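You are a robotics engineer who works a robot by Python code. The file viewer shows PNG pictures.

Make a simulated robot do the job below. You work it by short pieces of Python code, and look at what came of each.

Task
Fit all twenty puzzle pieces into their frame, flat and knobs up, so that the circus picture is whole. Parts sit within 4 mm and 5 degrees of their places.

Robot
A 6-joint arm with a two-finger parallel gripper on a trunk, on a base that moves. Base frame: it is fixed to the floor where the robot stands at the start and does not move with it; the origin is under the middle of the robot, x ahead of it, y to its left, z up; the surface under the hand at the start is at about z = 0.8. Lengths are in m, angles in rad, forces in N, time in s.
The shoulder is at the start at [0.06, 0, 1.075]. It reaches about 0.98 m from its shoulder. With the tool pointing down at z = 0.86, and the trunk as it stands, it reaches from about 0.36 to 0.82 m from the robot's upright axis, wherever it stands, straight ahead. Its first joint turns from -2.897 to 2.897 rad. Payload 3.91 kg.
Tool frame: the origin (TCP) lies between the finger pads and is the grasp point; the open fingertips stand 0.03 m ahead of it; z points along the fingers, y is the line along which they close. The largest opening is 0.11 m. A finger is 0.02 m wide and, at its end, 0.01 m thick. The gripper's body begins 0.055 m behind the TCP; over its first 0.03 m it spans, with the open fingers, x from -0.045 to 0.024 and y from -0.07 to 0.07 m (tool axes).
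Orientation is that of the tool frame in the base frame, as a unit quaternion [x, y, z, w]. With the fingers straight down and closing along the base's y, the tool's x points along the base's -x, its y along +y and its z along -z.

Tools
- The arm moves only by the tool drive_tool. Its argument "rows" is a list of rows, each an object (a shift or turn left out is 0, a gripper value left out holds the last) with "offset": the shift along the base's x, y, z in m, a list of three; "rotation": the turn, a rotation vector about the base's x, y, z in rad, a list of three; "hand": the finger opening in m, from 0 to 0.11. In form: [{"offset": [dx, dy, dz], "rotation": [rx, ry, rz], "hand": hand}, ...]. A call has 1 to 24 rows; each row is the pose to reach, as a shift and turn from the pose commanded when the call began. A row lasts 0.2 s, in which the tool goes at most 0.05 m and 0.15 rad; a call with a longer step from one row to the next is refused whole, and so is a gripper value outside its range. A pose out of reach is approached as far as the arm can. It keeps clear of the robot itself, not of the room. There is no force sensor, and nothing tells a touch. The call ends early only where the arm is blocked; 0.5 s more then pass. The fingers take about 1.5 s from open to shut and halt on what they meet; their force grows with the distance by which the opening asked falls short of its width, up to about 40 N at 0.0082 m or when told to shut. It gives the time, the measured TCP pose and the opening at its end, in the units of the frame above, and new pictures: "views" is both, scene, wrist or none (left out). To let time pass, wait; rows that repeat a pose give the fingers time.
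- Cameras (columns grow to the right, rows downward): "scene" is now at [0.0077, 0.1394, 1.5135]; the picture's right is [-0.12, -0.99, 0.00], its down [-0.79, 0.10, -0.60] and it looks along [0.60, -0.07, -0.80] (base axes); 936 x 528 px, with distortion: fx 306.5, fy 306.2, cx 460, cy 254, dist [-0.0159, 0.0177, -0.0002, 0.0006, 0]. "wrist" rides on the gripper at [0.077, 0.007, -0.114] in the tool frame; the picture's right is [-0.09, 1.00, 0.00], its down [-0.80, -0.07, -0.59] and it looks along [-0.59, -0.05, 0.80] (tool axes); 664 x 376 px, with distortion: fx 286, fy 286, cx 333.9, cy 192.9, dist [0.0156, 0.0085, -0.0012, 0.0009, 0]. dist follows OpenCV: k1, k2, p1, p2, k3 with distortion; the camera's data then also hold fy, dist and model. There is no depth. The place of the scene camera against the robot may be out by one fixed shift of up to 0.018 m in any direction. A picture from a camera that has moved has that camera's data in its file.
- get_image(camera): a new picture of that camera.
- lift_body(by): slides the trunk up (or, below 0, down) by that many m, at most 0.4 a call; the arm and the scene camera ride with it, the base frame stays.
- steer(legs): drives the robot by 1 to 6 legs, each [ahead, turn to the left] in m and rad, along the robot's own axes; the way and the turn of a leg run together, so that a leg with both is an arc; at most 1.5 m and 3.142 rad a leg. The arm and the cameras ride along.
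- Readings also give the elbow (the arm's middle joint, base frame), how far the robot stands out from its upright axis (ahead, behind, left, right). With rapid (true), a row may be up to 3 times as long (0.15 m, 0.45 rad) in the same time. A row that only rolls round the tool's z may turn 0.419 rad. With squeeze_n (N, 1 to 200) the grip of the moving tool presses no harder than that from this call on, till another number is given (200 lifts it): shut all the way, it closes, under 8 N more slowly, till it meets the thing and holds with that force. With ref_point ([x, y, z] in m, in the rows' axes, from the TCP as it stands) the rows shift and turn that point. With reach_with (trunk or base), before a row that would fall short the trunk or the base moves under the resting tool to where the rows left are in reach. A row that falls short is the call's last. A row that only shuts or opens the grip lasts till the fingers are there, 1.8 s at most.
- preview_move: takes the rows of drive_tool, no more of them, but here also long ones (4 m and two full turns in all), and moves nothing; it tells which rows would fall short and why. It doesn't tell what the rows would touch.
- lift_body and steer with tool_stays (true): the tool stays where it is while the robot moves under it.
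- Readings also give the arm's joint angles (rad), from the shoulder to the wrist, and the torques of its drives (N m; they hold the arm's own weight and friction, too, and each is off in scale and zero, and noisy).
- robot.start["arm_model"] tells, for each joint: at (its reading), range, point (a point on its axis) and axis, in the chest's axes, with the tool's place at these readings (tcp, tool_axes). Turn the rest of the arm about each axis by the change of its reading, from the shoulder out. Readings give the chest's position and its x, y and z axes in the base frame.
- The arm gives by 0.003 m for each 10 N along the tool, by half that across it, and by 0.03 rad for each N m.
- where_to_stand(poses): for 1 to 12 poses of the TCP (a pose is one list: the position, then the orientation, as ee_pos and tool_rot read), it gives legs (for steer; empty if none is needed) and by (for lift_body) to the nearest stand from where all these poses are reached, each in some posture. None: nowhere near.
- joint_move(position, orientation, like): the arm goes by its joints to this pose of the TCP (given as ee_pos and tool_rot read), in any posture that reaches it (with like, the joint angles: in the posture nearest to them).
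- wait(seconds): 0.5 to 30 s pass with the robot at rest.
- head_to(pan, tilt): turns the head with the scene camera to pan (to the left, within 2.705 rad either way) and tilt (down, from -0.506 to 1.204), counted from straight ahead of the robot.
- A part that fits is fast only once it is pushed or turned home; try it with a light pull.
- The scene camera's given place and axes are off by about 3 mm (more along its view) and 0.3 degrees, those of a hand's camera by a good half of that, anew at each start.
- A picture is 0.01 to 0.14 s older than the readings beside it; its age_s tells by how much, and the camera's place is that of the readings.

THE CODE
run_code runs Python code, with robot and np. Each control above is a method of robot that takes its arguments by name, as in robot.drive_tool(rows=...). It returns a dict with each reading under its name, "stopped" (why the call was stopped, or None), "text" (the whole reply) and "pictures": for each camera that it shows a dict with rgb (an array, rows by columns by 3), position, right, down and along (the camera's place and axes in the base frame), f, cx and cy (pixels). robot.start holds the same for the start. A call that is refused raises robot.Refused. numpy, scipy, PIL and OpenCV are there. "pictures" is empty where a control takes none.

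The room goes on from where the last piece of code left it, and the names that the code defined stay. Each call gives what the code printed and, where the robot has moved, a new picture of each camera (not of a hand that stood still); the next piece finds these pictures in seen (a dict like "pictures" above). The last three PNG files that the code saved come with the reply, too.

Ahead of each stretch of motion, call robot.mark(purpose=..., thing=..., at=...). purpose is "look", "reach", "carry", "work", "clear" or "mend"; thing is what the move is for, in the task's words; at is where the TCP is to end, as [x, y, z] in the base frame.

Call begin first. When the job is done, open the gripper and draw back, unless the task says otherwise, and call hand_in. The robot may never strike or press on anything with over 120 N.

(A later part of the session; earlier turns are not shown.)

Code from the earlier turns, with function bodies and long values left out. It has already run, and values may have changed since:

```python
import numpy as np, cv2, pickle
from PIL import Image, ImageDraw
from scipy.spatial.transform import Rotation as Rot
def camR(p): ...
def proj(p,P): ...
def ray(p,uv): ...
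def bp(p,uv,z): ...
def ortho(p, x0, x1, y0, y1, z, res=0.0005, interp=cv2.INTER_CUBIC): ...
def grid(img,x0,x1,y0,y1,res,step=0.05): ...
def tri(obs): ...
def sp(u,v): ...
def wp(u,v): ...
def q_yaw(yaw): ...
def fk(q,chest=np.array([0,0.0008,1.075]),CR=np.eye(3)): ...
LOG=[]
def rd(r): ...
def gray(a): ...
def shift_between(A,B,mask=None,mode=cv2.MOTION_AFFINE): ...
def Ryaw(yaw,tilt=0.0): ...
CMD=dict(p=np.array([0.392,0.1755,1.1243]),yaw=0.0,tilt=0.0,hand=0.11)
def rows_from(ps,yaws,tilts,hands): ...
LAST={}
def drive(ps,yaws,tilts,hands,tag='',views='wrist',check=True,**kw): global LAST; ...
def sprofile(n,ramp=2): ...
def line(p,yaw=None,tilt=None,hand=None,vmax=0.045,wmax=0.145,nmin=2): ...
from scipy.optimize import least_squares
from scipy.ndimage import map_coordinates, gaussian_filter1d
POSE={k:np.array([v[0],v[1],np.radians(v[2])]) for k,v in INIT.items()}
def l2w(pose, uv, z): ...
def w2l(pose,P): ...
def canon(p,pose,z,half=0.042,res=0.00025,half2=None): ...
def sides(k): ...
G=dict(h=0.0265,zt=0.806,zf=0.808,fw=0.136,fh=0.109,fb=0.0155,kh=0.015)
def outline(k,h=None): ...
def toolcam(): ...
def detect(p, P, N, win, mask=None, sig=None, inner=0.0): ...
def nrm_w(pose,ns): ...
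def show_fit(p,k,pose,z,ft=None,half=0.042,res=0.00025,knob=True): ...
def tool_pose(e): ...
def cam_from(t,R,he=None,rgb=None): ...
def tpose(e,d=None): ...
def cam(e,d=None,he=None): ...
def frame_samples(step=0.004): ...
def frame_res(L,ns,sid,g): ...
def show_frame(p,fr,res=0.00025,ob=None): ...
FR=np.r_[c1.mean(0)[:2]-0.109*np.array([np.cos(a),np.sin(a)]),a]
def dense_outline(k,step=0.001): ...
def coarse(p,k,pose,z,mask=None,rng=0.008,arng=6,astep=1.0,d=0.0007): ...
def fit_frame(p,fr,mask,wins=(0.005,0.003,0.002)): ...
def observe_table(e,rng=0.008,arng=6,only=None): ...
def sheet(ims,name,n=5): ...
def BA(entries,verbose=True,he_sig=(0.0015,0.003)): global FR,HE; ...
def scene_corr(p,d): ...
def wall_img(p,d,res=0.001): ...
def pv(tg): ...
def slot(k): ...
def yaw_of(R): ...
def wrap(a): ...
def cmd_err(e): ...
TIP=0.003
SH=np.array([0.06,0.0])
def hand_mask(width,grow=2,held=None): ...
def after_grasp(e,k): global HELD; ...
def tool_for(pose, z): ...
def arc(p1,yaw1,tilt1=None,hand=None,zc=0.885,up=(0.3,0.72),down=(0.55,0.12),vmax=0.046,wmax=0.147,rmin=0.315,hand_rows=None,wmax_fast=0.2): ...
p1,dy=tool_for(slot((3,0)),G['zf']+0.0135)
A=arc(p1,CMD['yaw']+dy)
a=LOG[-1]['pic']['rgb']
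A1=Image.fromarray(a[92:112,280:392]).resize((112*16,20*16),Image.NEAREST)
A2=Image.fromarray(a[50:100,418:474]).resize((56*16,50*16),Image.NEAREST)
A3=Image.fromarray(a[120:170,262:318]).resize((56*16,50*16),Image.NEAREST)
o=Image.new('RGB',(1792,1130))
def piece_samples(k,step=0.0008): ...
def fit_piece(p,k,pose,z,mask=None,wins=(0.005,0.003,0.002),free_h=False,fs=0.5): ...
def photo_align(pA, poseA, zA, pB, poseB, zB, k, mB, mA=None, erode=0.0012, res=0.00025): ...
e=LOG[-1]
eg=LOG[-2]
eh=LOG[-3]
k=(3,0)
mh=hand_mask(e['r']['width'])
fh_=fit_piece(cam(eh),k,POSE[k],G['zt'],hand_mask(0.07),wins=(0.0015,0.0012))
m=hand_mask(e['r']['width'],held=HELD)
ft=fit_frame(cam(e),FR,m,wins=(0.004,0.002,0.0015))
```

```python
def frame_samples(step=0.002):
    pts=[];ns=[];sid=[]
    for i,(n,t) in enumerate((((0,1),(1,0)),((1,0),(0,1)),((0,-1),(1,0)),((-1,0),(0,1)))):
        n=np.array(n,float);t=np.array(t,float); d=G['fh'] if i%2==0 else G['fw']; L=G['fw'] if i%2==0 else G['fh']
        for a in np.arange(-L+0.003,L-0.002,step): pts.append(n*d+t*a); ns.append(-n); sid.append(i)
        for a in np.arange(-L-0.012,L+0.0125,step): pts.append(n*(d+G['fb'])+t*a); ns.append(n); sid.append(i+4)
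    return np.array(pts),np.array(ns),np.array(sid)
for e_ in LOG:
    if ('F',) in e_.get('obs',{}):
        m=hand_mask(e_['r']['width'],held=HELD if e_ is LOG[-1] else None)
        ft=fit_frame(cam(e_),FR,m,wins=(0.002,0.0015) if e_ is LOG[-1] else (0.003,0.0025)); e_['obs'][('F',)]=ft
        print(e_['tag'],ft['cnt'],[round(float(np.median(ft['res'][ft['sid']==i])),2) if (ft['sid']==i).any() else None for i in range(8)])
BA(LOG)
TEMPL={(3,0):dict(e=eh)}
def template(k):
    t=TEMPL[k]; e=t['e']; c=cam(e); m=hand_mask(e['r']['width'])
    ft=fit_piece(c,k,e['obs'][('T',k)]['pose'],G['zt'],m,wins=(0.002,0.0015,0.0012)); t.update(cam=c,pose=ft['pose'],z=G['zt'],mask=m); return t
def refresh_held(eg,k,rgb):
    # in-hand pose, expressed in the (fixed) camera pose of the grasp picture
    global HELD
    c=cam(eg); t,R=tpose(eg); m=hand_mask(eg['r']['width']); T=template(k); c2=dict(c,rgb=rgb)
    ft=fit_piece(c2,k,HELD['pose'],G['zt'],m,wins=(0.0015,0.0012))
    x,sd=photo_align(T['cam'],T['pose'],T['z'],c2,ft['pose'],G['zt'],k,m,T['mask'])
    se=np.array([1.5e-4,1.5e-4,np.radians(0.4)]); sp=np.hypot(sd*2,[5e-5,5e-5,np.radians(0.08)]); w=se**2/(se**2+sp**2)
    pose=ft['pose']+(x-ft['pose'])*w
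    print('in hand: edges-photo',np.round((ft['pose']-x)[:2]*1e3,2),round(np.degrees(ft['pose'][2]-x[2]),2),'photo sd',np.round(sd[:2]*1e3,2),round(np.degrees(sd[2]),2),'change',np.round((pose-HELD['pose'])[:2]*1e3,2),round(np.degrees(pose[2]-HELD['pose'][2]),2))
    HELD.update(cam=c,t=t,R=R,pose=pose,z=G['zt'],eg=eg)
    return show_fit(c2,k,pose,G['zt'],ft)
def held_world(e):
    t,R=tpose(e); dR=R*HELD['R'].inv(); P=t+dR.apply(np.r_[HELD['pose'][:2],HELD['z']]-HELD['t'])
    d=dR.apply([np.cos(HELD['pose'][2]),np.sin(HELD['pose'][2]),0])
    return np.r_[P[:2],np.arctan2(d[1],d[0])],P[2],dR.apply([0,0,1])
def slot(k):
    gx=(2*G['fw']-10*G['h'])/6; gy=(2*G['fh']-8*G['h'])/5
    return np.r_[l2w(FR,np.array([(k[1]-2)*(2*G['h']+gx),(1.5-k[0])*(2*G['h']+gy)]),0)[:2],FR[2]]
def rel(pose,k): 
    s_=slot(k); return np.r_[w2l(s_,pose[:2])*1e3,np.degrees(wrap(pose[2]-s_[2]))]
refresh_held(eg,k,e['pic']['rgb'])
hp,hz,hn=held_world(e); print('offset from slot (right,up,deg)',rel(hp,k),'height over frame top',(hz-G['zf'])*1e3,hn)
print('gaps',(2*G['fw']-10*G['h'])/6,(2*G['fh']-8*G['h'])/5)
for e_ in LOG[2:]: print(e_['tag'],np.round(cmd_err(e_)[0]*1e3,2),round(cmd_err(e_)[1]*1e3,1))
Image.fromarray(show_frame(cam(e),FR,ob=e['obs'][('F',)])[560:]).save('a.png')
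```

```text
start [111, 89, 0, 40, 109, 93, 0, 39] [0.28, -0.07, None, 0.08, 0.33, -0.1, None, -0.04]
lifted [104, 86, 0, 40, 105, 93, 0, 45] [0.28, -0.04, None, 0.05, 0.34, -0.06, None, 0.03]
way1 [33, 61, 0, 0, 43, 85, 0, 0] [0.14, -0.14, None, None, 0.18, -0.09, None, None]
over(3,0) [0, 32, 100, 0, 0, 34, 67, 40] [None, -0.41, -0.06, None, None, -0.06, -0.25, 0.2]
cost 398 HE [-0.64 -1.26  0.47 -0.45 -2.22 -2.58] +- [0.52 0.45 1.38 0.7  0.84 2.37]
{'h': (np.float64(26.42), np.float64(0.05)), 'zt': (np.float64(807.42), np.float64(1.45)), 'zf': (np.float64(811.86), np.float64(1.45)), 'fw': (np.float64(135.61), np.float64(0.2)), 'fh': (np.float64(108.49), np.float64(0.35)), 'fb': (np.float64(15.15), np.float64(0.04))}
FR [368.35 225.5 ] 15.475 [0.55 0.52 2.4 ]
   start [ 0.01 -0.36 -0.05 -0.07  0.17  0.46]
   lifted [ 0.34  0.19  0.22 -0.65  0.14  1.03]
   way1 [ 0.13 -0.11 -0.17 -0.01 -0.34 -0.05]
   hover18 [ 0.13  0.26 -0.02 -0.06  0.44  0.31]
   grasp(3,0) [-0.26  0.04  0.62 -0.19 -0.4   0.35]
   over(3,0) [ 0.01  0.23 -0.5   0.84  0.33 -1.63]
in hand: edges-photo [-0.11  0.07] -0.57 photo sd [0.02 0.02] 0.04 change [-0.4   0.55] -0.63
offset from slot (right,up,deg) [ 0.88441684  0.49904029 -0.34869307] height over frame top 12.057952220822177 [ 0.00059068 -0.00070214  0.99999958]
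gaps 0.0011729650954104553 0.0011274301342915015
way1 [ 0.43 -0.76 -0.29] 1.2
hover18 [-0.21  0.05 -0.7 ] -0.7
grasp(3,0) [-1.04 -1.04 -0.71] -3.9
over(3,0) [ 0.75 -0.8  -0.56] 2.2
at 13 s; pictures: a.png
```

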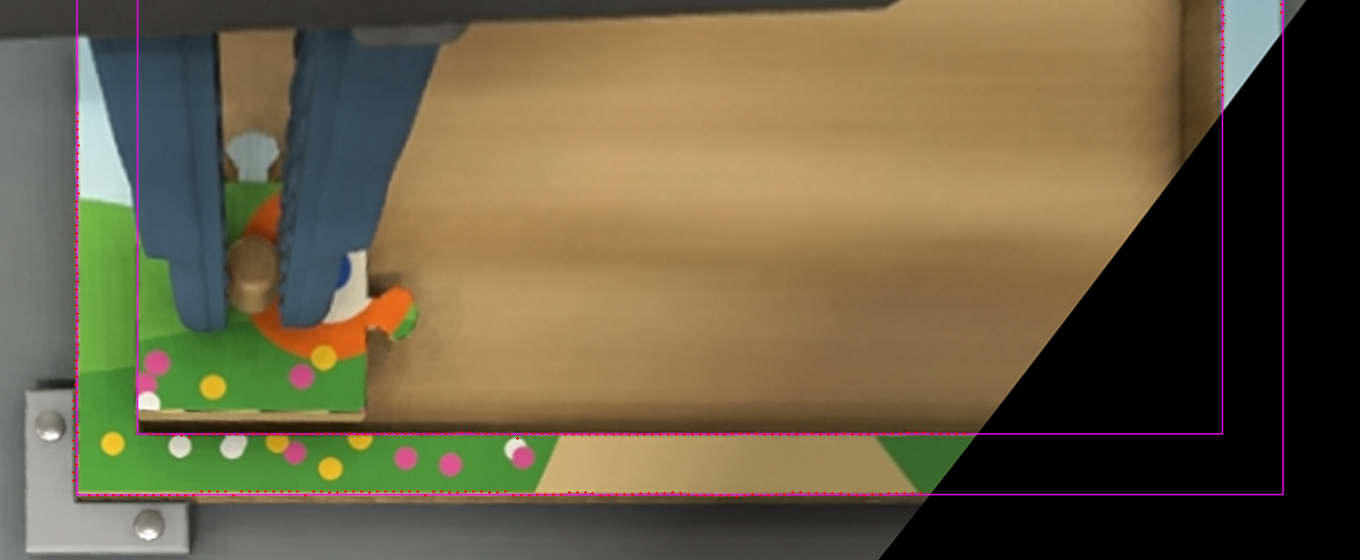

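```python
def lower(e,k,target,extra=0.0003,tag=None,gain=1.0):
    hp,hz,hn=held_world(e); t,R=tpose(e); dy=wrap(target[2]-hp[2])
    tn=np.r_[target[:2],0]+Rot.from_euler('z',dy).apply(np.r_[t[:2]-hp[:2],0])
    d=np.r_[(tn[:2]-t[:2])*gain,G['zf']-hz-extra]; p0=CMD['p'].copy(); y0=CMD['yaw']
    print('correction mm',np.round(d*1e3,2),'deg',round(np.degrees(dy),2))
    ps=[p0+np.r_[d[:2],d[2]*u] for u in(0.2,0.52,0.82,1.0)]
    return drive(ps,[y0+dy]*4,[CMD['tilt']]*4,[CMD['hand']]*4,tag=tag or f'down{k}')
PLACED={}
def register(e,held=True,wins=(0.002,0.0014),verbose=True,sig_p=0.00025,skip=()):
    # pose of this picture against the frame and the pieces already in it
    m=hand_mask(e['r']['width'],held=HELD if held else None); e['d']=np.zeros(6); est={k:v.copy() for k,v in PLACED.items() if k not in skip}
    c=cam(e)
    for k in PLACED:   # hide what the knobs cover
        a=np.linspace(0,6.283,12); P=np.concatenate([l2w(PLACED[k],np.stack([np.cos(a),np.sin(a)],-1)*0.007,G['zf']+hh) for hh in(0,G['kh']+0.001)]); uv=proj(c,P)
        if np.isfinite(uv).all() and abs(uv).max()<3000: cv2.fillPoly(m,[cv2.convexHull(np.round(uv).astype(np.int32))],1)
    cam0=dict(toolcam(),right=np.array([1,0,0.]),down=np.array([0,1,0.]),along=np.array([0,0,1.]))
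    fp,fn,fs=frame_samples()
    for it,w in enumerate(wins):
        c=cam(e); obs=[]
        sel=np.ones(len(fp),bool)
        if it==0:   # inner frame edges next to placed pieces are ambiguous in a wide window
            for k in est: sel&=~((fs<4)&(abs(w2l(est[k],l2w(FR,fp,0))).max(1)<0.030))
        uv,ok,st,ppm=detect(c,l2w(FR,fp,G['zf']),nrm_w(FR,fn),w,m,inner=0.1); ok&=sel&(ppm>0.6)&(ppm<4)
        if ok.sum(): obs.append(('F',ray(cam0,uv[ok]),fn[ok],fs[ok],ppm[ok],uv[ok]))
        for k in est:
            pts,ns,sid=piece_samples(k,0.0016); uv0=proj(c,np.r_[est[k][:2],G['zf']])
            if not(np.isfinite(uv0).all() and -40<uv0[0]<700 and -40<uv0[1]<270): continue
            uv,ok,st,ppm=detect(c,l2w(est[k],pts,G['zf']),nrm_w(est[k],ns),w,m,inner=0.15,polar=True); ok&=(ppm>0.6)&(ppm<4)
            if ok.sum()>8: obs.append((k,ray(cam0,uv[ok]),ns[ok],sid[ok],ppm[ok],uv[ok]))
        ks=[o[0] for o in obs if o[0]!='F']
        def resid(x,parts=False):
            c=cam(e,x[:6]); Rm=camR(c); out=[]
            for (k,D,ns,sid,ppm,_) in obs:
                D=D@Rm; Q=c['position']+D*((G['zf']-c['position'][2])/D[:,2])[:,None]
                rr=frame_res(w2l(FR,Q),ns,sid,G) if k=='F' else (w2l(x[6+3*ks.index(k):9+3*ks.index(k)],Q)*ns).sum(1)-G['h']
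                out.append(rr*1e3 if parts else rr*1e3*np.minimum(ppm,1.8)/0.45)
            if parts: return out
            rr=np.concatenate(out); rr=np.sign(rr)*np.sqrt(np.log1p(rr**2))*0.6
            return np.r_[rr,x[:6]/np.array([6e-4,6e-4,4e-4,1e-3,1e-3,1.5e-3]),np.concatenate([np.zeros(0)]+[(x[6+3*i:9+3*i]-PLACED[k])/[sig_p,sig_p,sig_p/0.04] for i,k in enumerate(ks)])]
        x0=np.r_[e['d'],np.concatenate([np.zeros(0)]+[est[k] for k in ks])]
        sol=least_squares(resid,x0,x_scale=1e-3,diff_step=None,max_nfev=30); e['d']=sol.x[:6]
        for i,k in enumerate(ks): est[k]=sol.x[6+3*i:9+3*i]
    parts=resid(sol.x,True); e['reg']=dict(obs=obs,est=est,ks=ks,parts=parts)
    if verbose:
        print(' reg d',np.round(e['d']*1e3,2),'mad',round(float(np.median(abs(np.concatenate(parts)))),2),'n',{str(o[0]):len(o[1]) for o in obs})
        mv={k:np.round(rel(est[k],k),2).tolist() for k in ks if np.linalg.norm((est[k]-PLACED[k])*[1,1,0.03])>0.00025}
        if mv: print(' changed',mv)
    return est
_det=detect
def detect(p,P,N,win,mask=None,sig=None,inner=0.0,polar=False):
    if not polar: return _det(p,P,N,win,mask,sig,inner)
    # as above, but only steps that get darker outward, or change colour without getting brighter
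    offs=np.arange(-win,win+1e-9,0.0001); T=np.cross(N,[0,0,1.0]); img=p['rgb'].astype(np.float32); prof=0
    for dt in(-0.0006,0,0.0006):
        uv=np.nan_to_num(proj(p,P[:,None]+N[:,None]*offs[None,:,None]+T[:,None]*dt),nan=-100).astype(np.float32)
        prof=prof+np.stack([map_coordinates(img[...,c],[uv[...,1],uv[...,0]],order=1,mode='nearest') for c in range(3)],-1)/3
    uv0=proj(p,P); ppm=np.linalg.norm(proj(p,P+N*0.001)-uv0,axis=1)
    ok=np.isfinite(uv0).all(1)&(uv0[:,0]>3)&(uv0[:,0]<img.shape[1]-4)&(uv0[:,1]>3)&(uv0[:,1]<img.shape[0]-4)
    out=np.zeros(len(P)); st=np.zeros(len(P))
    for i in np.where(ok)[0]:
        if mask is not None and mask[int(round(uv0[i,1])),int(round(uv0[i,0]))]: ok[i]=False; continue
        gr=gaussian_filter1d(prof[i],4.0/ppm[i],axis=0,order=1,mode='nearest')*10/ppm[i]
        cin=prof[i][:5].mean(0); dirn=cin-np.array([75,58,35.])*0.8; dirn/=np.linalg.norm(dirn)+1e-6
        g=-(gr@dirn)
        pk=np.where((g[1:-1]>g[:-2])&(g[1:-1]>=g[2:]))[0]+1
        if len(pk)==0: ok[i]=False; continue
        sc=g[pk]*np.exp(-0.5*(offs[pk]/(sig or win))**2)*np.exp(-inner*offs[pk]*1e3); j=pk[np.argmax(sc)]
        den=g[j-1]-2*g[j]+g[j+1]; d=0.5*(g[j-1]-g[j+1])/den if den<0 else 0
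        out[i]=offs[j]+d*1e-4; st[i]=g[j]
    ok&=st>7
    return proj(p,P+N*out[:,None]),ok,st,ppm
def show_slot(e,k,hp=None,hz=None,half=0.085,res=0.0002):
    c=cam(e); s_=slot(k); im=canon(c,s_,G['zf'],half,res).copy(); px=lambda P:(lambda L:np.stack([(L[...,0]+half)/res-.5,(half-L[...,1])/res-.5],-1))(w2l(s_,P))
    raw=im.copy()
    pl=lambda P,col:cv2.polylines(im,[np.round(px(P)*16).astype(np.int32)],True,col,1,cv2.LINE_AA,4)
    w,h=G['fw'],G['fh']; pl(l2w(FR,np.array([(-w,-h),(w,-h),(w,h),(-w,h)]),0),(255,0,255))
    est=e['reg']['est'] if 'reg' in e else PLACED
    for kk,v in est.items(): pl(l2w(v,outline(kk),0),(255,0,255))
    if hp is not None: pl(l2w(hp,outline(k),0),(0,255,255))
    return np.hstack([raw,im])
e=lower(LOG[-1],k,slot(k))
register(e); refresh_held(HELD['eg'],k,e['pic']['rgb'])
hp,hz,hn=held_world(e); print('offset',np.round(rel(hp,k),2),'height',round((hz-G['zf'])*1e3,2),'cmd err',np.round(cmd_err(e)[0]*1e3,2),round(cmd_err(e)[1]*1e3,1),LAST['joint torques'],LOG[-2]['r']['joint torques'])
Image.fromarray(show_slot(e,k,hp)).save('a.png')
```

```text
correction mm [ -0.72   0.73 -12.36] deg 0.35
[down(3, 0)] n=4 t=14.1 err_mm=[ 1.9 -0.2  2.3] rot_mrad=[-2.  -0.3 -6.5] w=0.0108 chest=[-0.0001, -0.0, 1.1787] stopped=None
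 reg d [-0.58 -0.32  0.81 -1.14 -0.78 -1.81] mad 0.16 n {'F': 273}
in hand: edges-photo [-0.07 -0.26] -0.08 photo sd [0.03 0.02] 0.07 change [-0.19 -0.11] -0.07
offset [-0.36  0.43 -0.67] height 3.39 cmd err [ 0.84 -0.16  3.13] -8.2 [-1.5, -16.99, 0.6, -1.07, -0.02, 0.34, 0.03] [0.08, -19.29, 0.09, -2.32, -0.09, 0.13, 0.02]
at 14 s; pictures: scene, wrist, a.png
```

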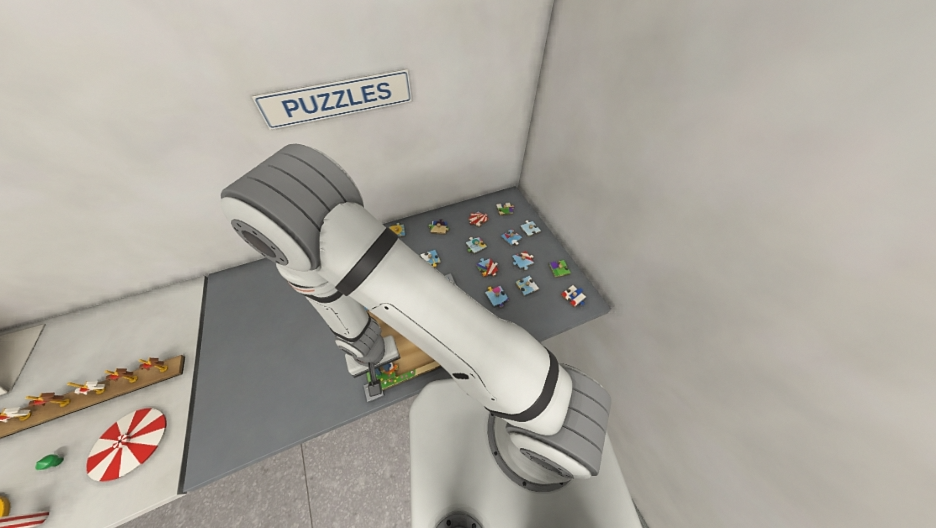

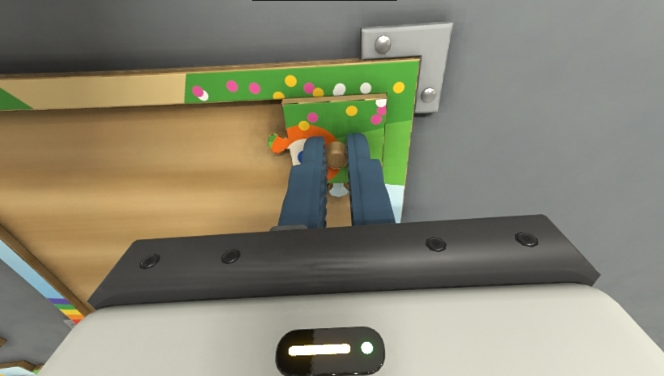

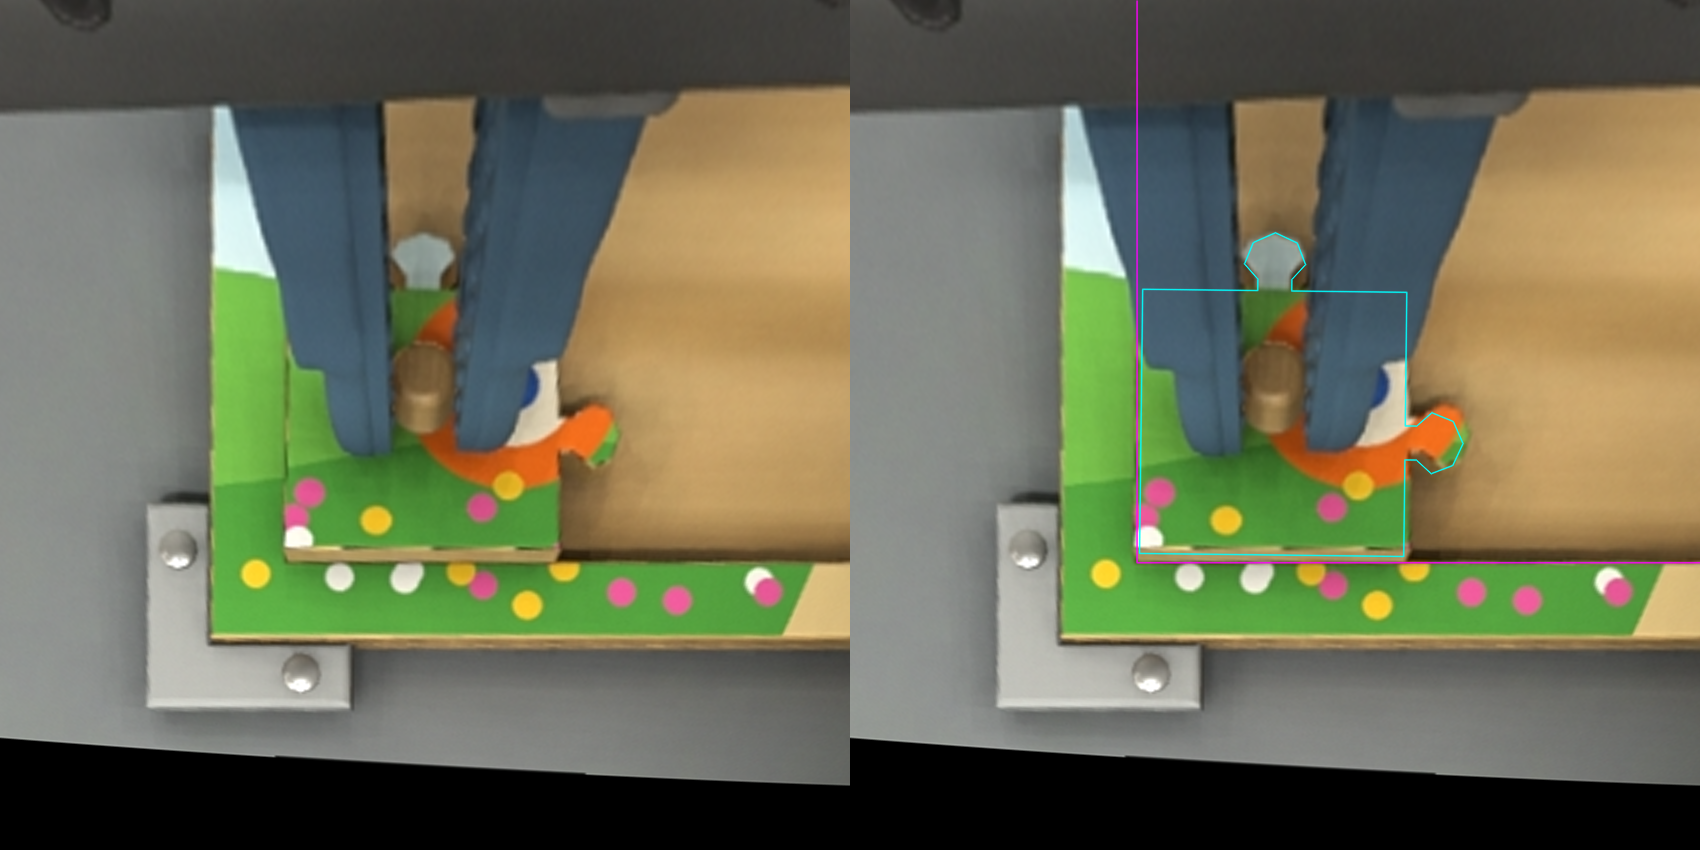

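```python
g=robot.get_image(camera='wrist')['pictures']['wrist']
print(g['position'],e['pic']['position'],LOG[-2]['pic']['position'],LOG[-2]['r']['ee_pos'],e['r']['ee_pos'],CMD)
for e_ in LOG[2:]: print(e_['tag'],e_['r']['joint angles'],e_['r']['joint torques'])
o=[]
for a in (LOG[-2]['pic']['rgb'],e['pic']['rgb'],g['rgb']):
    o.append(cv2.resize(a[80:135,270:420],None,fx=10,fy=10,interpolation=cv2.INTER_CUBIC))
Image.fromarray(np.vstack(o)).save('a.png')
c=cam(e)
for z in (0.002,0.004,0.006):
    ft=fit_piece(c,k,hp,G['zf']+z,hand_mask(0.0108),wins=(0.0015,0.0012),free_h=True); print(z,np.round(rel(ft['pose'],k),2),ft['dh']*1e3,ft['cnt'])
```

```text
[0.1866 0.2934 0.9606] [0.1866 0.2934 0.9606] [0.187  0.2918 0.9704] [0.2637, 0.3068, 0.8575] [0.2638, 0.309, 0.8474] {'p': array([0.2619032 , 0.30922012, 0.84505477]), 'yaw': 0.3075691109610672, 'tilt': 0.0, 'hand': 0.0}
way1 [-0.082, 0.288, 0.0, 2.396, 0.005, 0.459, 0.808] [-0.43, -13.03, 0.41, -5.35, -0.03, -0.04, 0.08]
hover18 [0.403, 0.684, 0.0, 2.353, 0.002, 0.108, 1.222] [-0.27, -16.82, 0.16, -2.58, -0.06, -0.05, 0.11]
grasp(3,0) [0.408, 0.843, 0.0, 2.3, 0.009, 0.0, 1.21] [0.12, -19.11, 0.56, -1.31, 0.0, -0.02, 0.03]
over(3,0) [-0.986, 0.798, 0.0, 2.292, 0.01, 0.052, 0.67] [0.08, -19.29, 0.09, -2.32, -0.09, 0.13, 0.02]
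down(3, 0) [-0.991, 0.824, 0.0, 2.283, -0.045, 0.035, 0.735] [-1.5, -16.99, 0.6, -1.07, -0.02, 0.34, 0.03]
0.002 [-0.28  1.52 -0.81] 0.421311524276232 [0, 17, 55, 30]
0.004 [-0.31  0.48 -0.85] 0.060182309707335964 [0, 17, 57, 30]
0.006 [-0.37 -0.58 -0.79] -0.3086396730128987 [0, 17, 56, 30]
at 14 s; pictures: a.png
```

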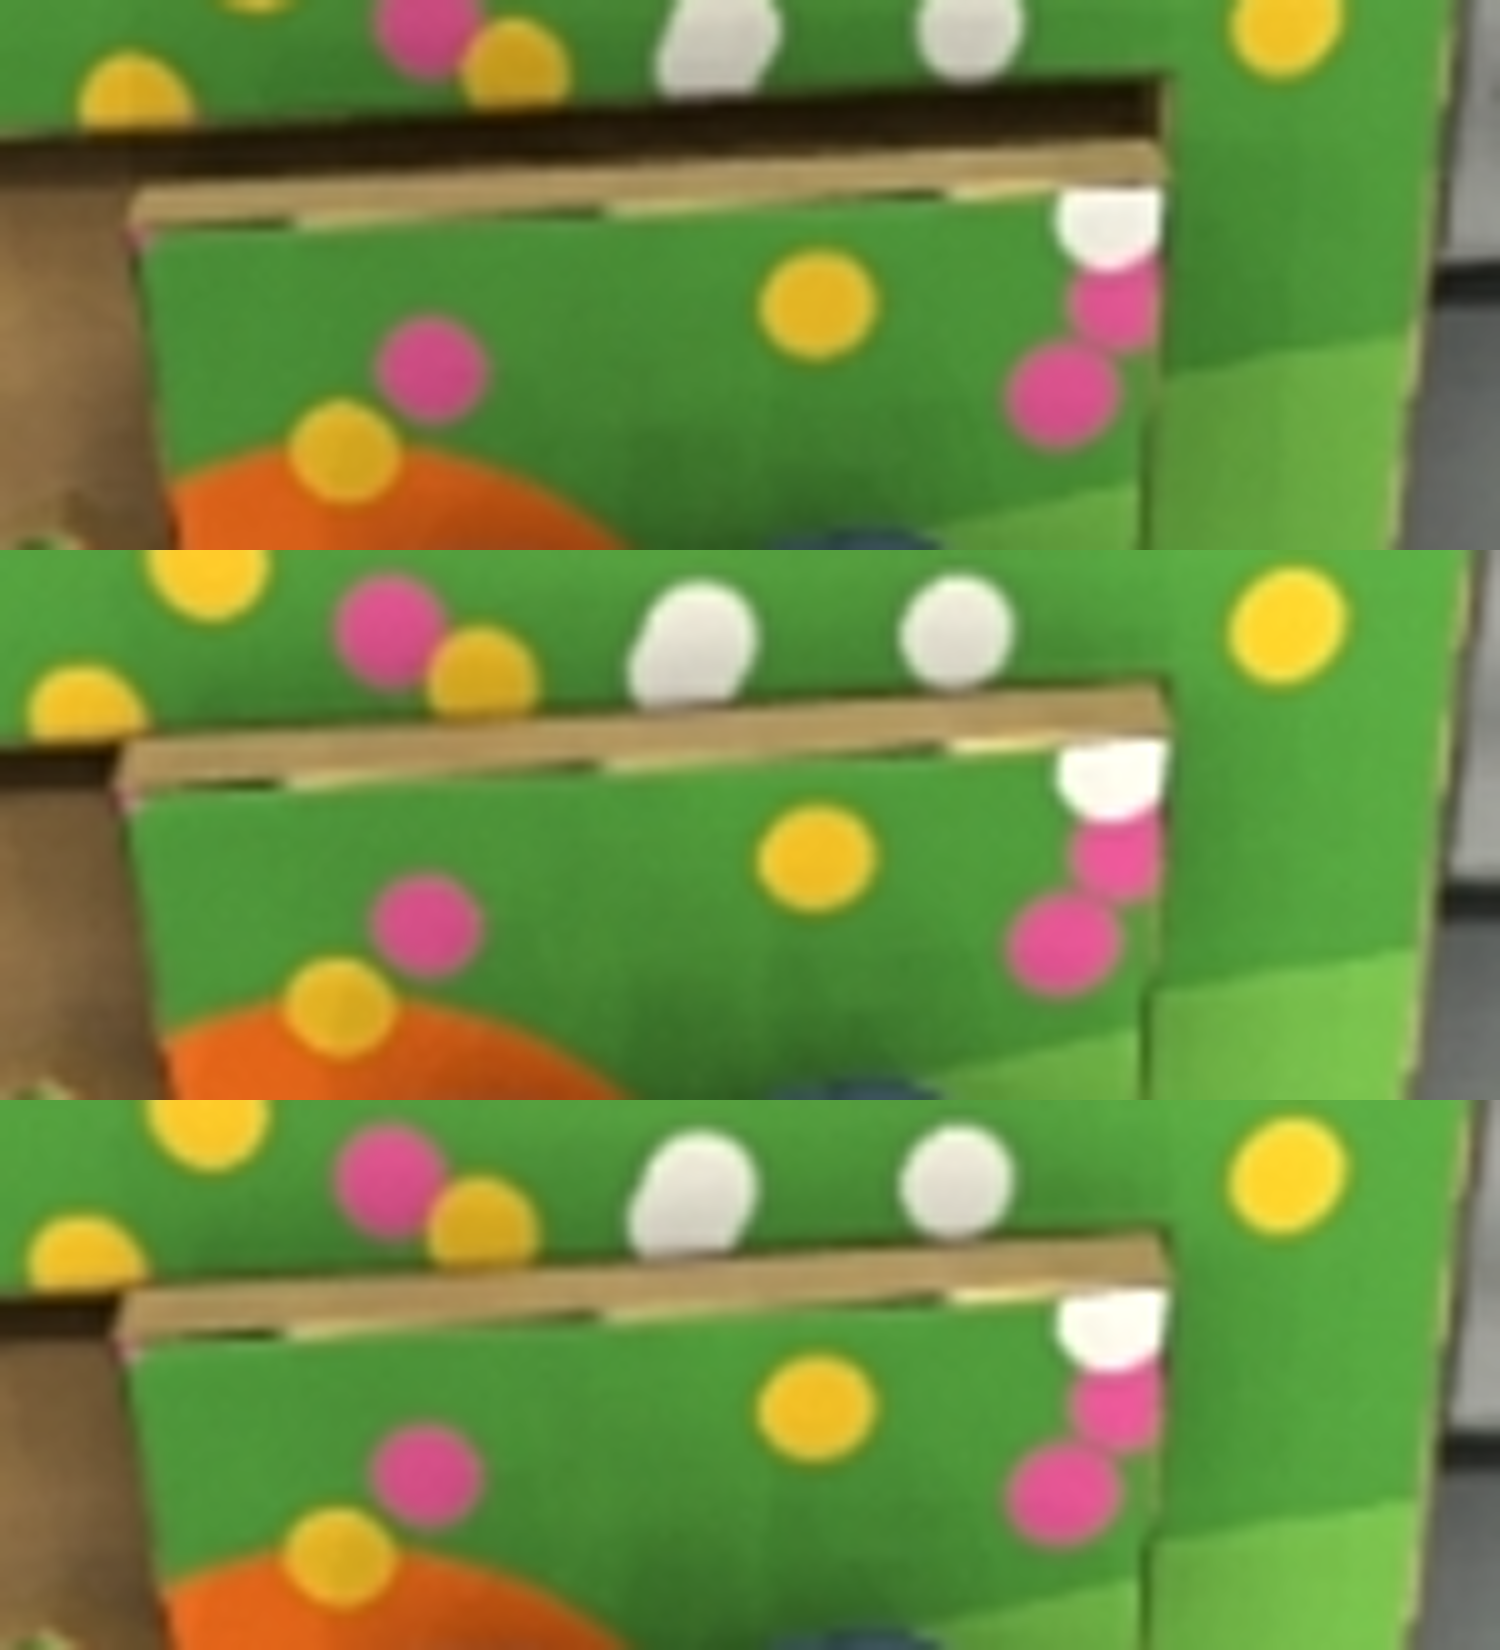

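```python
def cam_in_piece(p,pose,z,tilt):
    # camera as seen from a piece that is tipped by the rotation vector tilt (world axes) about its top centre
    c0=np.r_[pose[:2],z]; R=Rot.from_rotvec([tilt[0],tilt[1],0]).inv(); q=dict(p); q['position']=c0+R.apply(p['position']-c0)
    for n in('right','down','along'): q[n]=R.apply(p[n])
    return q
def photo6(T,pB,poseB,zB,k,mB,res=0.00025,erode=0.0006,prior=(0.003,0.1)):
    half=0.042; px=lambda L:np.stack([(L[...,0]+half)/res-.5,(half-L[...,1])/res-.5],-1)
    M=np.zeros((336,336),np.uint8); cv2.fillPoly(M,[np.round(px(outline(k))).astype(np.int32)],1)
    n=int(0.0012/res); M=cv2.erode(M,np.ones((2*n+1,2*n+1),np.uint8))
    for p,ps,z,m in((T['cam'],T['pose'],T['z'],T['mask']),(pB,poseB,zB,mB)):
        q=dict(p); q['rgb']=np.repeat(((1-m)*255).astype(np.uint8)[...,None],3,2); M&=(canon(q,ps,z)[...,0]>250).astype(np.uint8)
        for hh in np.linspace(0,G['kh'],4):
            c=px(w2l(ps,bp(p,proj(p,np.r_[ps[:2],z+hh]),z)))[0]; cv2.circle(M,(int(c[0]),int(c[1])),int(0.0085/res),0,-1)
    w_=M.astype(np.float32); g=lambda a,s_:cv2.GaussianBlur(a,(0,0),s_); den=g(w_,14)[...,None]+1e-6
    def feat(im):
        f=g(np.log(im.astype(np.float32)+25),2.0); return (f-g(f*w_[...,None],14)/den)[M>0]
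    FA=feat(canon(T['cam'],T['pose'],T['z'])); x=np.r_[poseB,zB,0,0]; x0=x.copy(); steps=np.array([1e-4,1e-4,0.003,3e-4,0.01,0.01])
    F_=lambda x:feat(canon(cam_in_piece(pB,x[:3],x[3],x[4:]),x[:3],x[3]))
    P,N=dense_outline(k); pts,ns,sid=piece_samples(k)
    for it in range(14):
        F=F_(x); gain=(F*FA).sum()/(F*F).sum(); r0=(F*gain-FA).ravel()
        J=np.stack([(F_(x+np.eye(6)[j]*steps[j])-F_(x-np.eye(6)[j]*steps[j])).ravel()*gain/2 for j in range(6)],1)
        w=1/(1+(r0/0.08)**2); var=np.mean(w*r0**2)*400; Hh=(J*w[:,None]).T@J/var; b=(J*w[:,None]).T@r0/var
        q=cam_in_piece(pB,x[:3],x[3],x[4:]); uv,ok,st,ppm=detect(q,l2w(x[:3],pts,x[3]),nrm_w(x[:3],ns),0.0014,mB,inner=0.15)
        E_=lambda x:((w2l(x[:3],bp(cam_in_piece(pB,x[:3],x[3],x[4:]),uv[ok],x[3]))*ns[ok]).sum(1)-G['h'])/0.001
        re=E_(x); Je=np.stack([E_(x+np.eye(6)[j]*steps[j])-re for j in range(6)],1); we=1/(1+(re/0.5)**2)
        Hh+=(Je*we[:,None]).T@Je; b+=(Je*we[:,None]).T@re
        pw=(steps/np.array([0.01,0.01,0.3,prior[0],prior[1],prior[1]]))**2; Hh+=np.diag(pw); b+=pw*(x-x0)/steps
        d=-np.linalg.solve(Hh,b); x+=d*steps
        if abs(d).max()<0.04: break
    return x,np.sqrt(np.diag(np.linalg.inv(Hh)))*steps
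T=template(k)
for nm,e_ in(('grasp',eg),('over',LOG[-2]),('down',LOG[-1])):
    c2=dict(HELD['cam'],rgb=e_['pic']['rgb']); x,sd=photo6(T,c2,HELD['pose'],HELD['z'],k,mh)
    print(nm,'in tool mm',np.round(HELD['R'].inv().apply(np.r_[x[:2],x[3]]-HELD['t'])*1e3,2),'yaw',round(np.degrees(x[2]),2),'tilt (tool axes) deg',np.round(np.degrees(HELD['R'].inv().apply([x[4],x[5],0])),2),'sd',np.round(sd[[0,1,3]]*1e3,2),np.round(np.degrees(sd[[2,4,5]]),2))
```

```text
grasp in tool mm [ 1.51  0.02 32.33] yaw -95.45 tilt (tool axes) deg [ 0.54  0.18 -0.  ] sd [0.05 0.11 0.24] [0.17 0.25 0.49]
over in tool mm [ 1.42 -0.03 32.47] yaw -95.46 tilt (tool axes) deg [ 0.15  0.03 -0.  ] sd [0.04 0.09 0.2 ] [0.15 0.23 0.43]
down in tool mm [ 1.93 -0.03 32.32] yaw -95.09 tilt (tool axes) deg [ 0.07  4.75 -0.01] sd [0.05 0.1  0.21] [0.16 0.21 0.39]
at 14 s; pictures: none, as the robot has not moved
```

```python
def fdir(right,up): return l2w([0,0,FR[2]],np.array([right,up])*1e-3,0)
def inhand(e,verbose=True):
    global HELD
    k=HELD['k']; T=template(k); c2=dict(HELD['cam'],rgb=e['pic']['rgb']); m=hand_mask(e['r']['width'])
    x,sd=photo6(T,c2,HELD['pose'],HELD['z'],k,m)
    if verbose: print(' in tool mm',np.round(HELD['R'].inv().apply(np.r_[x[:2],x[3]]-HELD['t'])*1e3,2),'dyaw',round(np.degrees(x[2]-HELD['pose'][2]),2),'tip deg',np.round(np.degrees(HELD['R'].inv().apply([x[4],x[5],0]))[:2],2),'sd',np.round(sd[[0,1,3]]*1e3,2),np.round(np.degrees(sd[[2,4,5]]),2))
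    HELD.update(pose=x[:3],z=x[3],tip=x[4:]); return x
def status(e):
    k=HELD['k']; hp,hz,hn=held_world(e); ce=cmd_err(e)
    print(' offset',np.round(rel(hp,k),2),'height',round((hz-G['zf'])*1e3,2),'cmd err(right,up,z)',np.round(np.r_[w2l([0,0,FR[2]],ce[0][:2]),ce[0][2]]*1e3,2),'yaw mrad',round(ce[1]*1e3,1),'q',e['r']['joint angles'],'tq',e['r']['joint torques'])
    return hp,hz
for e_ in LOG[-2:]: inhand(e_); status(e_)
robot.mark(purpose='mend',thing='bottom-left corner puzzle piece',at=[float(v) for v in CMD['p']+fdir(0.5,2.0)])
p0=CMD['p'].copy()
e=drive([p0+fdir(0.3,1.2)+[0,0,0.0012],p0+fdir(0.5,2.0)+[0,0,0.0008],p0+fdir(0.5,2.0)-[0,0,0.0005]],[CMD['yaw']]*3,[0]*3,[0]*3,tag='ease(3,0)')
register(e); inhand(e); hp,hz=status(e)
Image.fromarray(show_slot(e,k,hp)).save('a.png')
```

```text
in tool mm [ 1.42 -0.03 32.48] dyaw 0.09 tip deg [0.18 0.03] sd [0.04 0.09 0.2 ] [0.15 0.23 0.43]
 offset [ 0.87  0.32 -0.33] height 12.51 cmd err(right,up,z) [ 0.97  0.51 -0.56] yaw mrad 2.2 q [-0.986, 0.798, 0.0, 2.292, 0.01, 0.052, 0.67] tq [0.08, -19.29, 0.09, -2.32, -0.09, 0.13, 0.02]
 in tool mm [ 1.93 -0.03 32.32] dyaw 0.38 tip deg [0.08 4.75] sd [0.05 0.1  0.21] [0.16 0.21 0.39]
 offset [-0.53 -0.39 -0.2 ] height 4.0 cmd err(right,up,z) [0.38 0.77 3.13] yaw mrad -8.2 q [-0.991, 0.824, 0.0, 2.283, -0.045, 0.035, 0.735] tq [-1.5, -16.99, 0.6, -1.07, -0.02, 0.34, 0.03]
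[ease(3,0)] n=3 t=14.9 err_mm=[-0.2  0.   0.1] rot_mrad=[-2.  -0.3 -6.5] w=0.0108 chest=[-0.0006, 0.0002, 1.1786] stopped=None
 reg d [ 0.07 -0.08  0.82 -1.01 -0.87 -0.57] mad 0.2 n {'F': 265}
 in tool mm [ 1.52 -0.02 32.27] dyaw -0.45 tip deg [0.12 1.91] sd [0.04 0.1  0.21] [0.16 0.22 0.41]
 offset [-0.04  0.4  -0.56] height 0.94 cmd err(right,up,z) [ 0.39 -0.84  0.52] yaw mrad -6.7 q [-0.99, 0.833, 0.0, 2.281, -0.044, 0.03, 0.731] tq [-0.06, -18.09, 0.3, -2.87, -0.1, -0.1, 0.09]
at 15 s; pictures: scene, wrist, a.png
```

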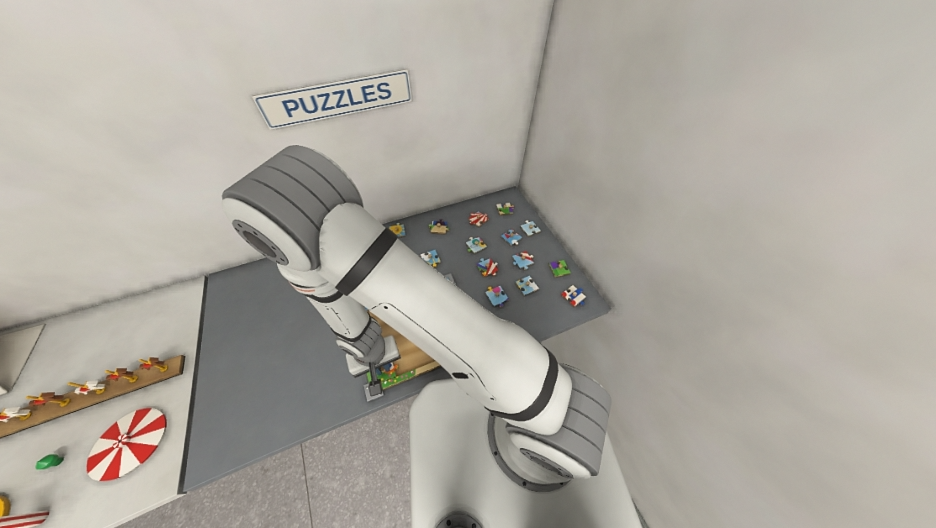

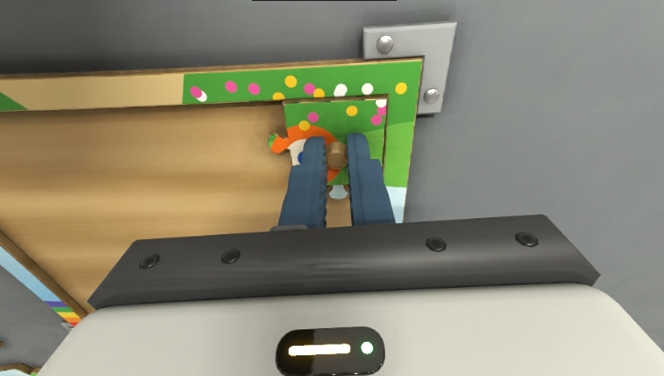

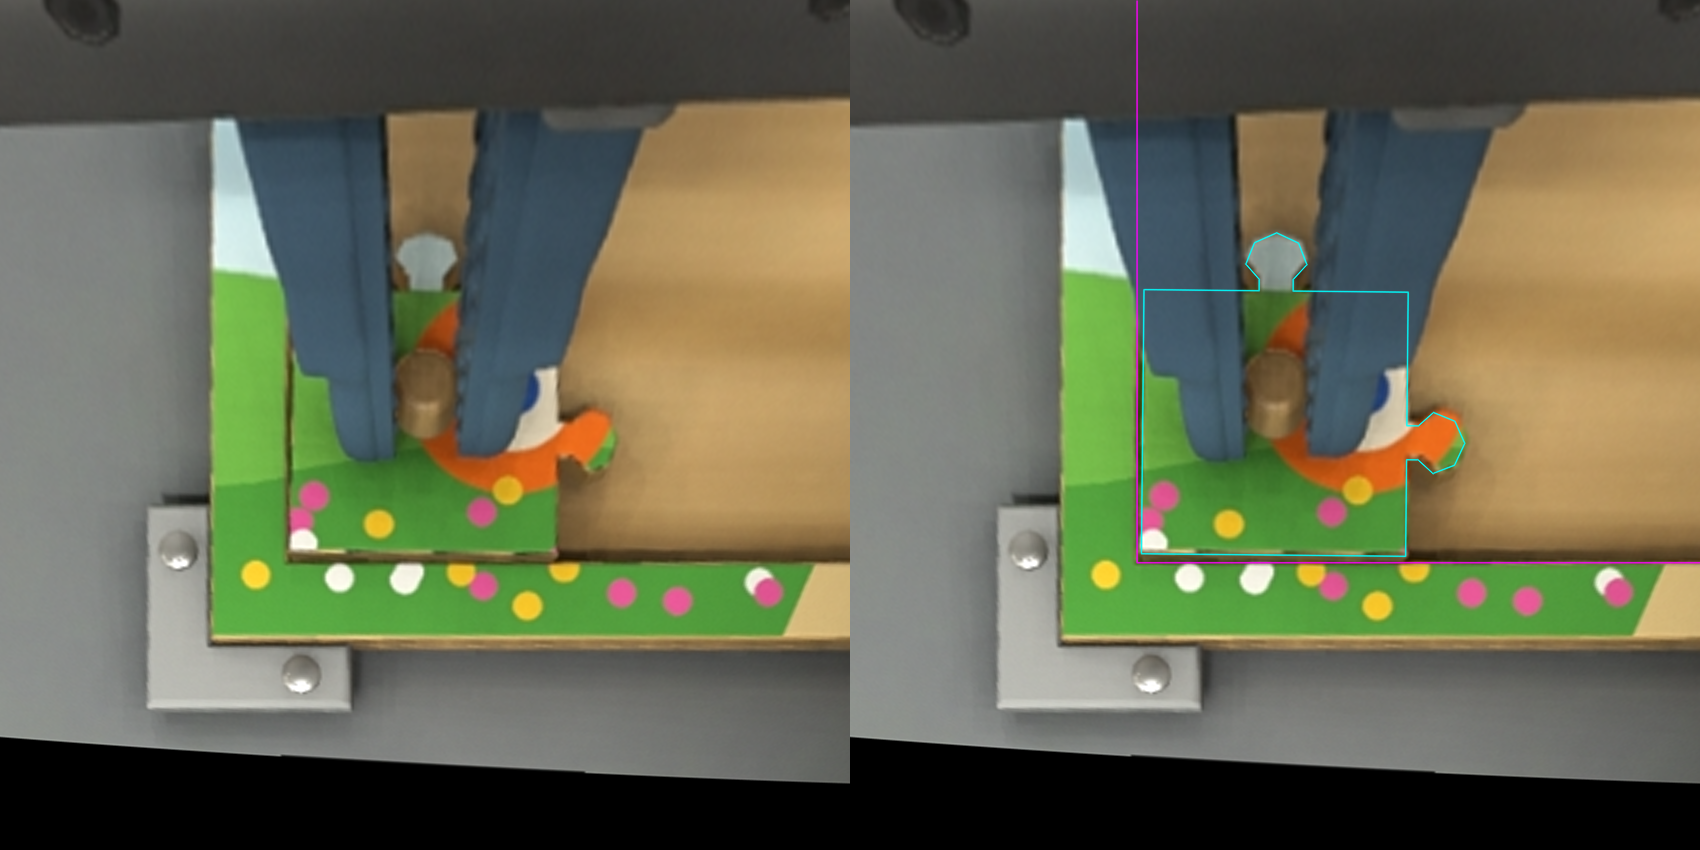

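```python
def arc(p1,yaw1,tilt1=None,hand=None,zc=0.885,place=True,vmax=0.046,wmax=0.147,rmin=0.315,hand_rows=2):
    p0=CMD['p']; p1=np.array(p1,float); tilt1=CMD['tilt'] if tilt1 is None else tilt1; hand=CMD['hand'] if hand is None else hand
    s_=np.linspace(0,1,200)[:,None]; a,b=p0[:2],p1[:2]
    def curve(bulge):
        mid=(a+b)/2; n=np.array([-(b-a)[1],(b-a)[0]]); n/=np.linalg.norm(n)+1e-9
        if n@(mid-SH)<0: n=-n
        return (1-s_)**2*a+2*s_*(1-s_)*(mid+n*bulge)+s_**2*b
    for bulge in np.arange(0,0.3,0.005):
        C=curve(bulge); rr=np.linalg.norm(C-SH,axis=1); lim=np.minimum(rmin,np.minimum(rr[0]+s_[:,0]*0.06,rr[-1]+(1-s_[:,0])*0.06))
        if (rr>=lim-1e-4).all(): break
    L=np.r_[0,np.cumsum(np.linalg.norm(np.diff(C,axis=0),axis=1))]; ang=np.hypot(yaw1-CMD['yaw'],tilt1-CMD['tilt'])
    for n in range(8,40):
        st=np.full(n,np.inf); st[:4]=[0.0002,0.003,0.016,0.032]
        tl=[0.030,0.014,0.004,0.0004,0.0] if place else [0.034,0.02,0.007]
        st[-len(tl):]=np.minimum(st[-len(tl):],tl)
        lo,hi=0,0.2
        for _ in range(40):
            v=(lo+hi)/2
            if np.minimum(st,v).sum()<L[-1]: lo=v
            else: hi=v
        w=np.ones(n); w[0]=0.05; w[1]=0.6
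        if place: w[-3:]=[0.7,0.2,0.0]
        else: w[-2:]=[0.85,0.4]
        w/=w.sum()
        if v<=vmax and w.max()*ang<=wmax: break
    d=np.cumsum(np.minimum(st,v)); d*=L[-1]/d[-1]; xy=np.stack([np.interp(d,L,C[:,0]),np.interp(d,L,C[:,1])],1)
    rr=np.linalg.norm(xy-SH,axis=1); z=np.minimum(zc,np.interp(rr,[0.277,0.29,0.31],[0.8775,0.886,0.95]))
    for i,u in enumerate((0.3,0.72)): z[i]=p0[2]+(z[i]-p0[2])*u
    for i,u in enumerate((0.85,0.5,0.15,0.0) if place else (0.7,0.3,0.0)):
        j=n-(4 if place else 3)+i; z[j]=p1[2]+(z[j]-p1[2])*u
    u=np.cumsum(w); hs=[hand]*n; hs[:hand_rows]=[CMD['hand']]*hand_rows
    return [np.r_[q,zz] for q,zz in zip(xy,z)],list(CMD['yaw']+(yaw1-CMD['yaw'])*u),list(CMD['tilt']+(tilt1-CMD['tilt'])*u),hs
def drive_long(A,tag,**kw):
    n=len(A[0])
    if n<=24: return drive(*A,tag=tag,**kw)
    c=n-20 if n-20>=3 else 3
    c=max(c,n//2) if False else c
    drive(*[a[:c] for a in A],tag=tag+'-1',views=None,**kw); return drive(*[a[c:] for a in A],tag=tag,**kw)
NAME={(3,0):'bottom-left corner puzzle piece',(3,1):'puzzle piece with ball edge and tent foot',(3,2):'puzzle piece with the sand path',(3,3):'puzzle piece with grass and tent foot',(3,4):'bottom-right corner puzzle piece',
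(2,0):'pale sky puzzle piece of the left edge',(2,1):'left tent wall puzzle piece',(2,2):'tent entrance puzzle piece',(2,3):'right tent wall puzzle piece',(2,4):'balloon strings puzzle piece',
(1,0):'cloud and sun rays puzzle piece of the left edge',(1,1):'left tent roof puzzle piece',(1,2):'middle tent roof puzzle piece',(1,3):'right tent roof puzzle piece',(1,4):'pink balloon puzzle piece',
(0,0):'sun corner puzzle piece',(0,1):'cloud puzzle piece of the top edge',(0,2):'flag puzzle piece',(0,3):'rainbow puzzle piece of the top edge',(0,4):'rainbow corner puzzle piece'}
fl=lambda v:[round(float(x),4) for x in v]
def release():
    k=HELD['k']; robot.mark(purpose='clear',thing=NAME[k],at=fl(CMD['p']+[0,0,0.035]))
    e=drive([CMD['p']],[CMD['yaw']],[CMD['tilt']],[0.024],tag=f'open{k}',check=False)
    hp,hz,hn=held_world(dict(LOG[-2])); register(e,verbose=False)
    x,sd=photo6(template(k),cam(e),hp,G['zf'],k,hand_mask(e['r']['width']))
    x2,sd2=photo6(template(k),cam(e),hp,G['zf'],k,hand_mask(e['r']['width']),prior=(0.0002,0.003))
    print(' released: offset',np.round(rel(x2[:3],k),2),'free fit',np.round(rel(x[:3],k),2),'height',round((x[3]-G['zf'])*1e3,2),'tip',np.round(np.degrees(x[4:]),2))
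    PLACED.update({kk:e['reg']['est'][kk] for kk in e['reg']['ks']}); PLACED[k]=x2[:3].copy()
    return e,x
def tcp_at(xy,tilt,yaw,tip):
    # TCP such that the knob's gripped part lies on the finger centre line, fingertips tip above the piece
    a=Ryaw(yaw,tilt).apply([0,0,1]); tipc=np.r_[xy,G['zt']+tip+0.01*abs(np.sin(tilt))]
    tipc[:2]+=a[:2]/-a[2]*(G['zt']+0.009-tipc[2])
    return tipc-a*0.03
def go_hover(k,yaw,tilt=0.0,zh=0.885,hand=0.062):
    g=tcp_at(POSE[k][:2],tilt,yaw,TIP); h=g+[0,0,zh-0.8405]
    robot.mark(purpose='reach',thing=NAME[k],at=fl(g))
    e=drive_long(arc(h,yaw,tilt,hand,place=False),tag=f'hover{k}')
    return e
def look_hover(e,k,rng=0.005,arng=4):
    ims=observe_table(e,rng=rng,arng=arng); TEMPL[k]=dict(e=e)
    return ims
e,x=release()
Image.fromarray(show_slot(e,(3,0),PLACED[(3,0)])).save('a.png')
if abs(x[3]-G['zf'])<0.0012:
    k=(3,1); e=go_hover(k,POSE[k][2],zh=0.877); sheet(look_hover(e,k),'b.png')
```

```text
[open(3, 0)] n=1 t=15.7 err_mm=[ 0.   0.1 -0.1] rot_mrad=[ 0.3 -2.   1.7] w=0.0235 chest=[-0.0005, 0.0002, 1.1786] stopped=None
 released: offset [-0.04  0.52 -0.34] free fit [-0.02  0.58 -0.47] height -0.24 tip [-0.49 -0.14]
[hover(3, 1)] n=23 t=20.8 err_mm=[ 1.7 -1.7 -0.8] rot_mrad=[3.9 1.  2.7] w=0.0619 chest=[-0.0004, 0.0003, 1.1786] stopped=None
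  hover(3, 1) (3, 1) [339.7  -5.8] -150.6 mad 0.12 [41, 42, 45, 41] sc 65 ppm 1.54
at 21 s; pictures: scene, wrist, a.png, b.png
```

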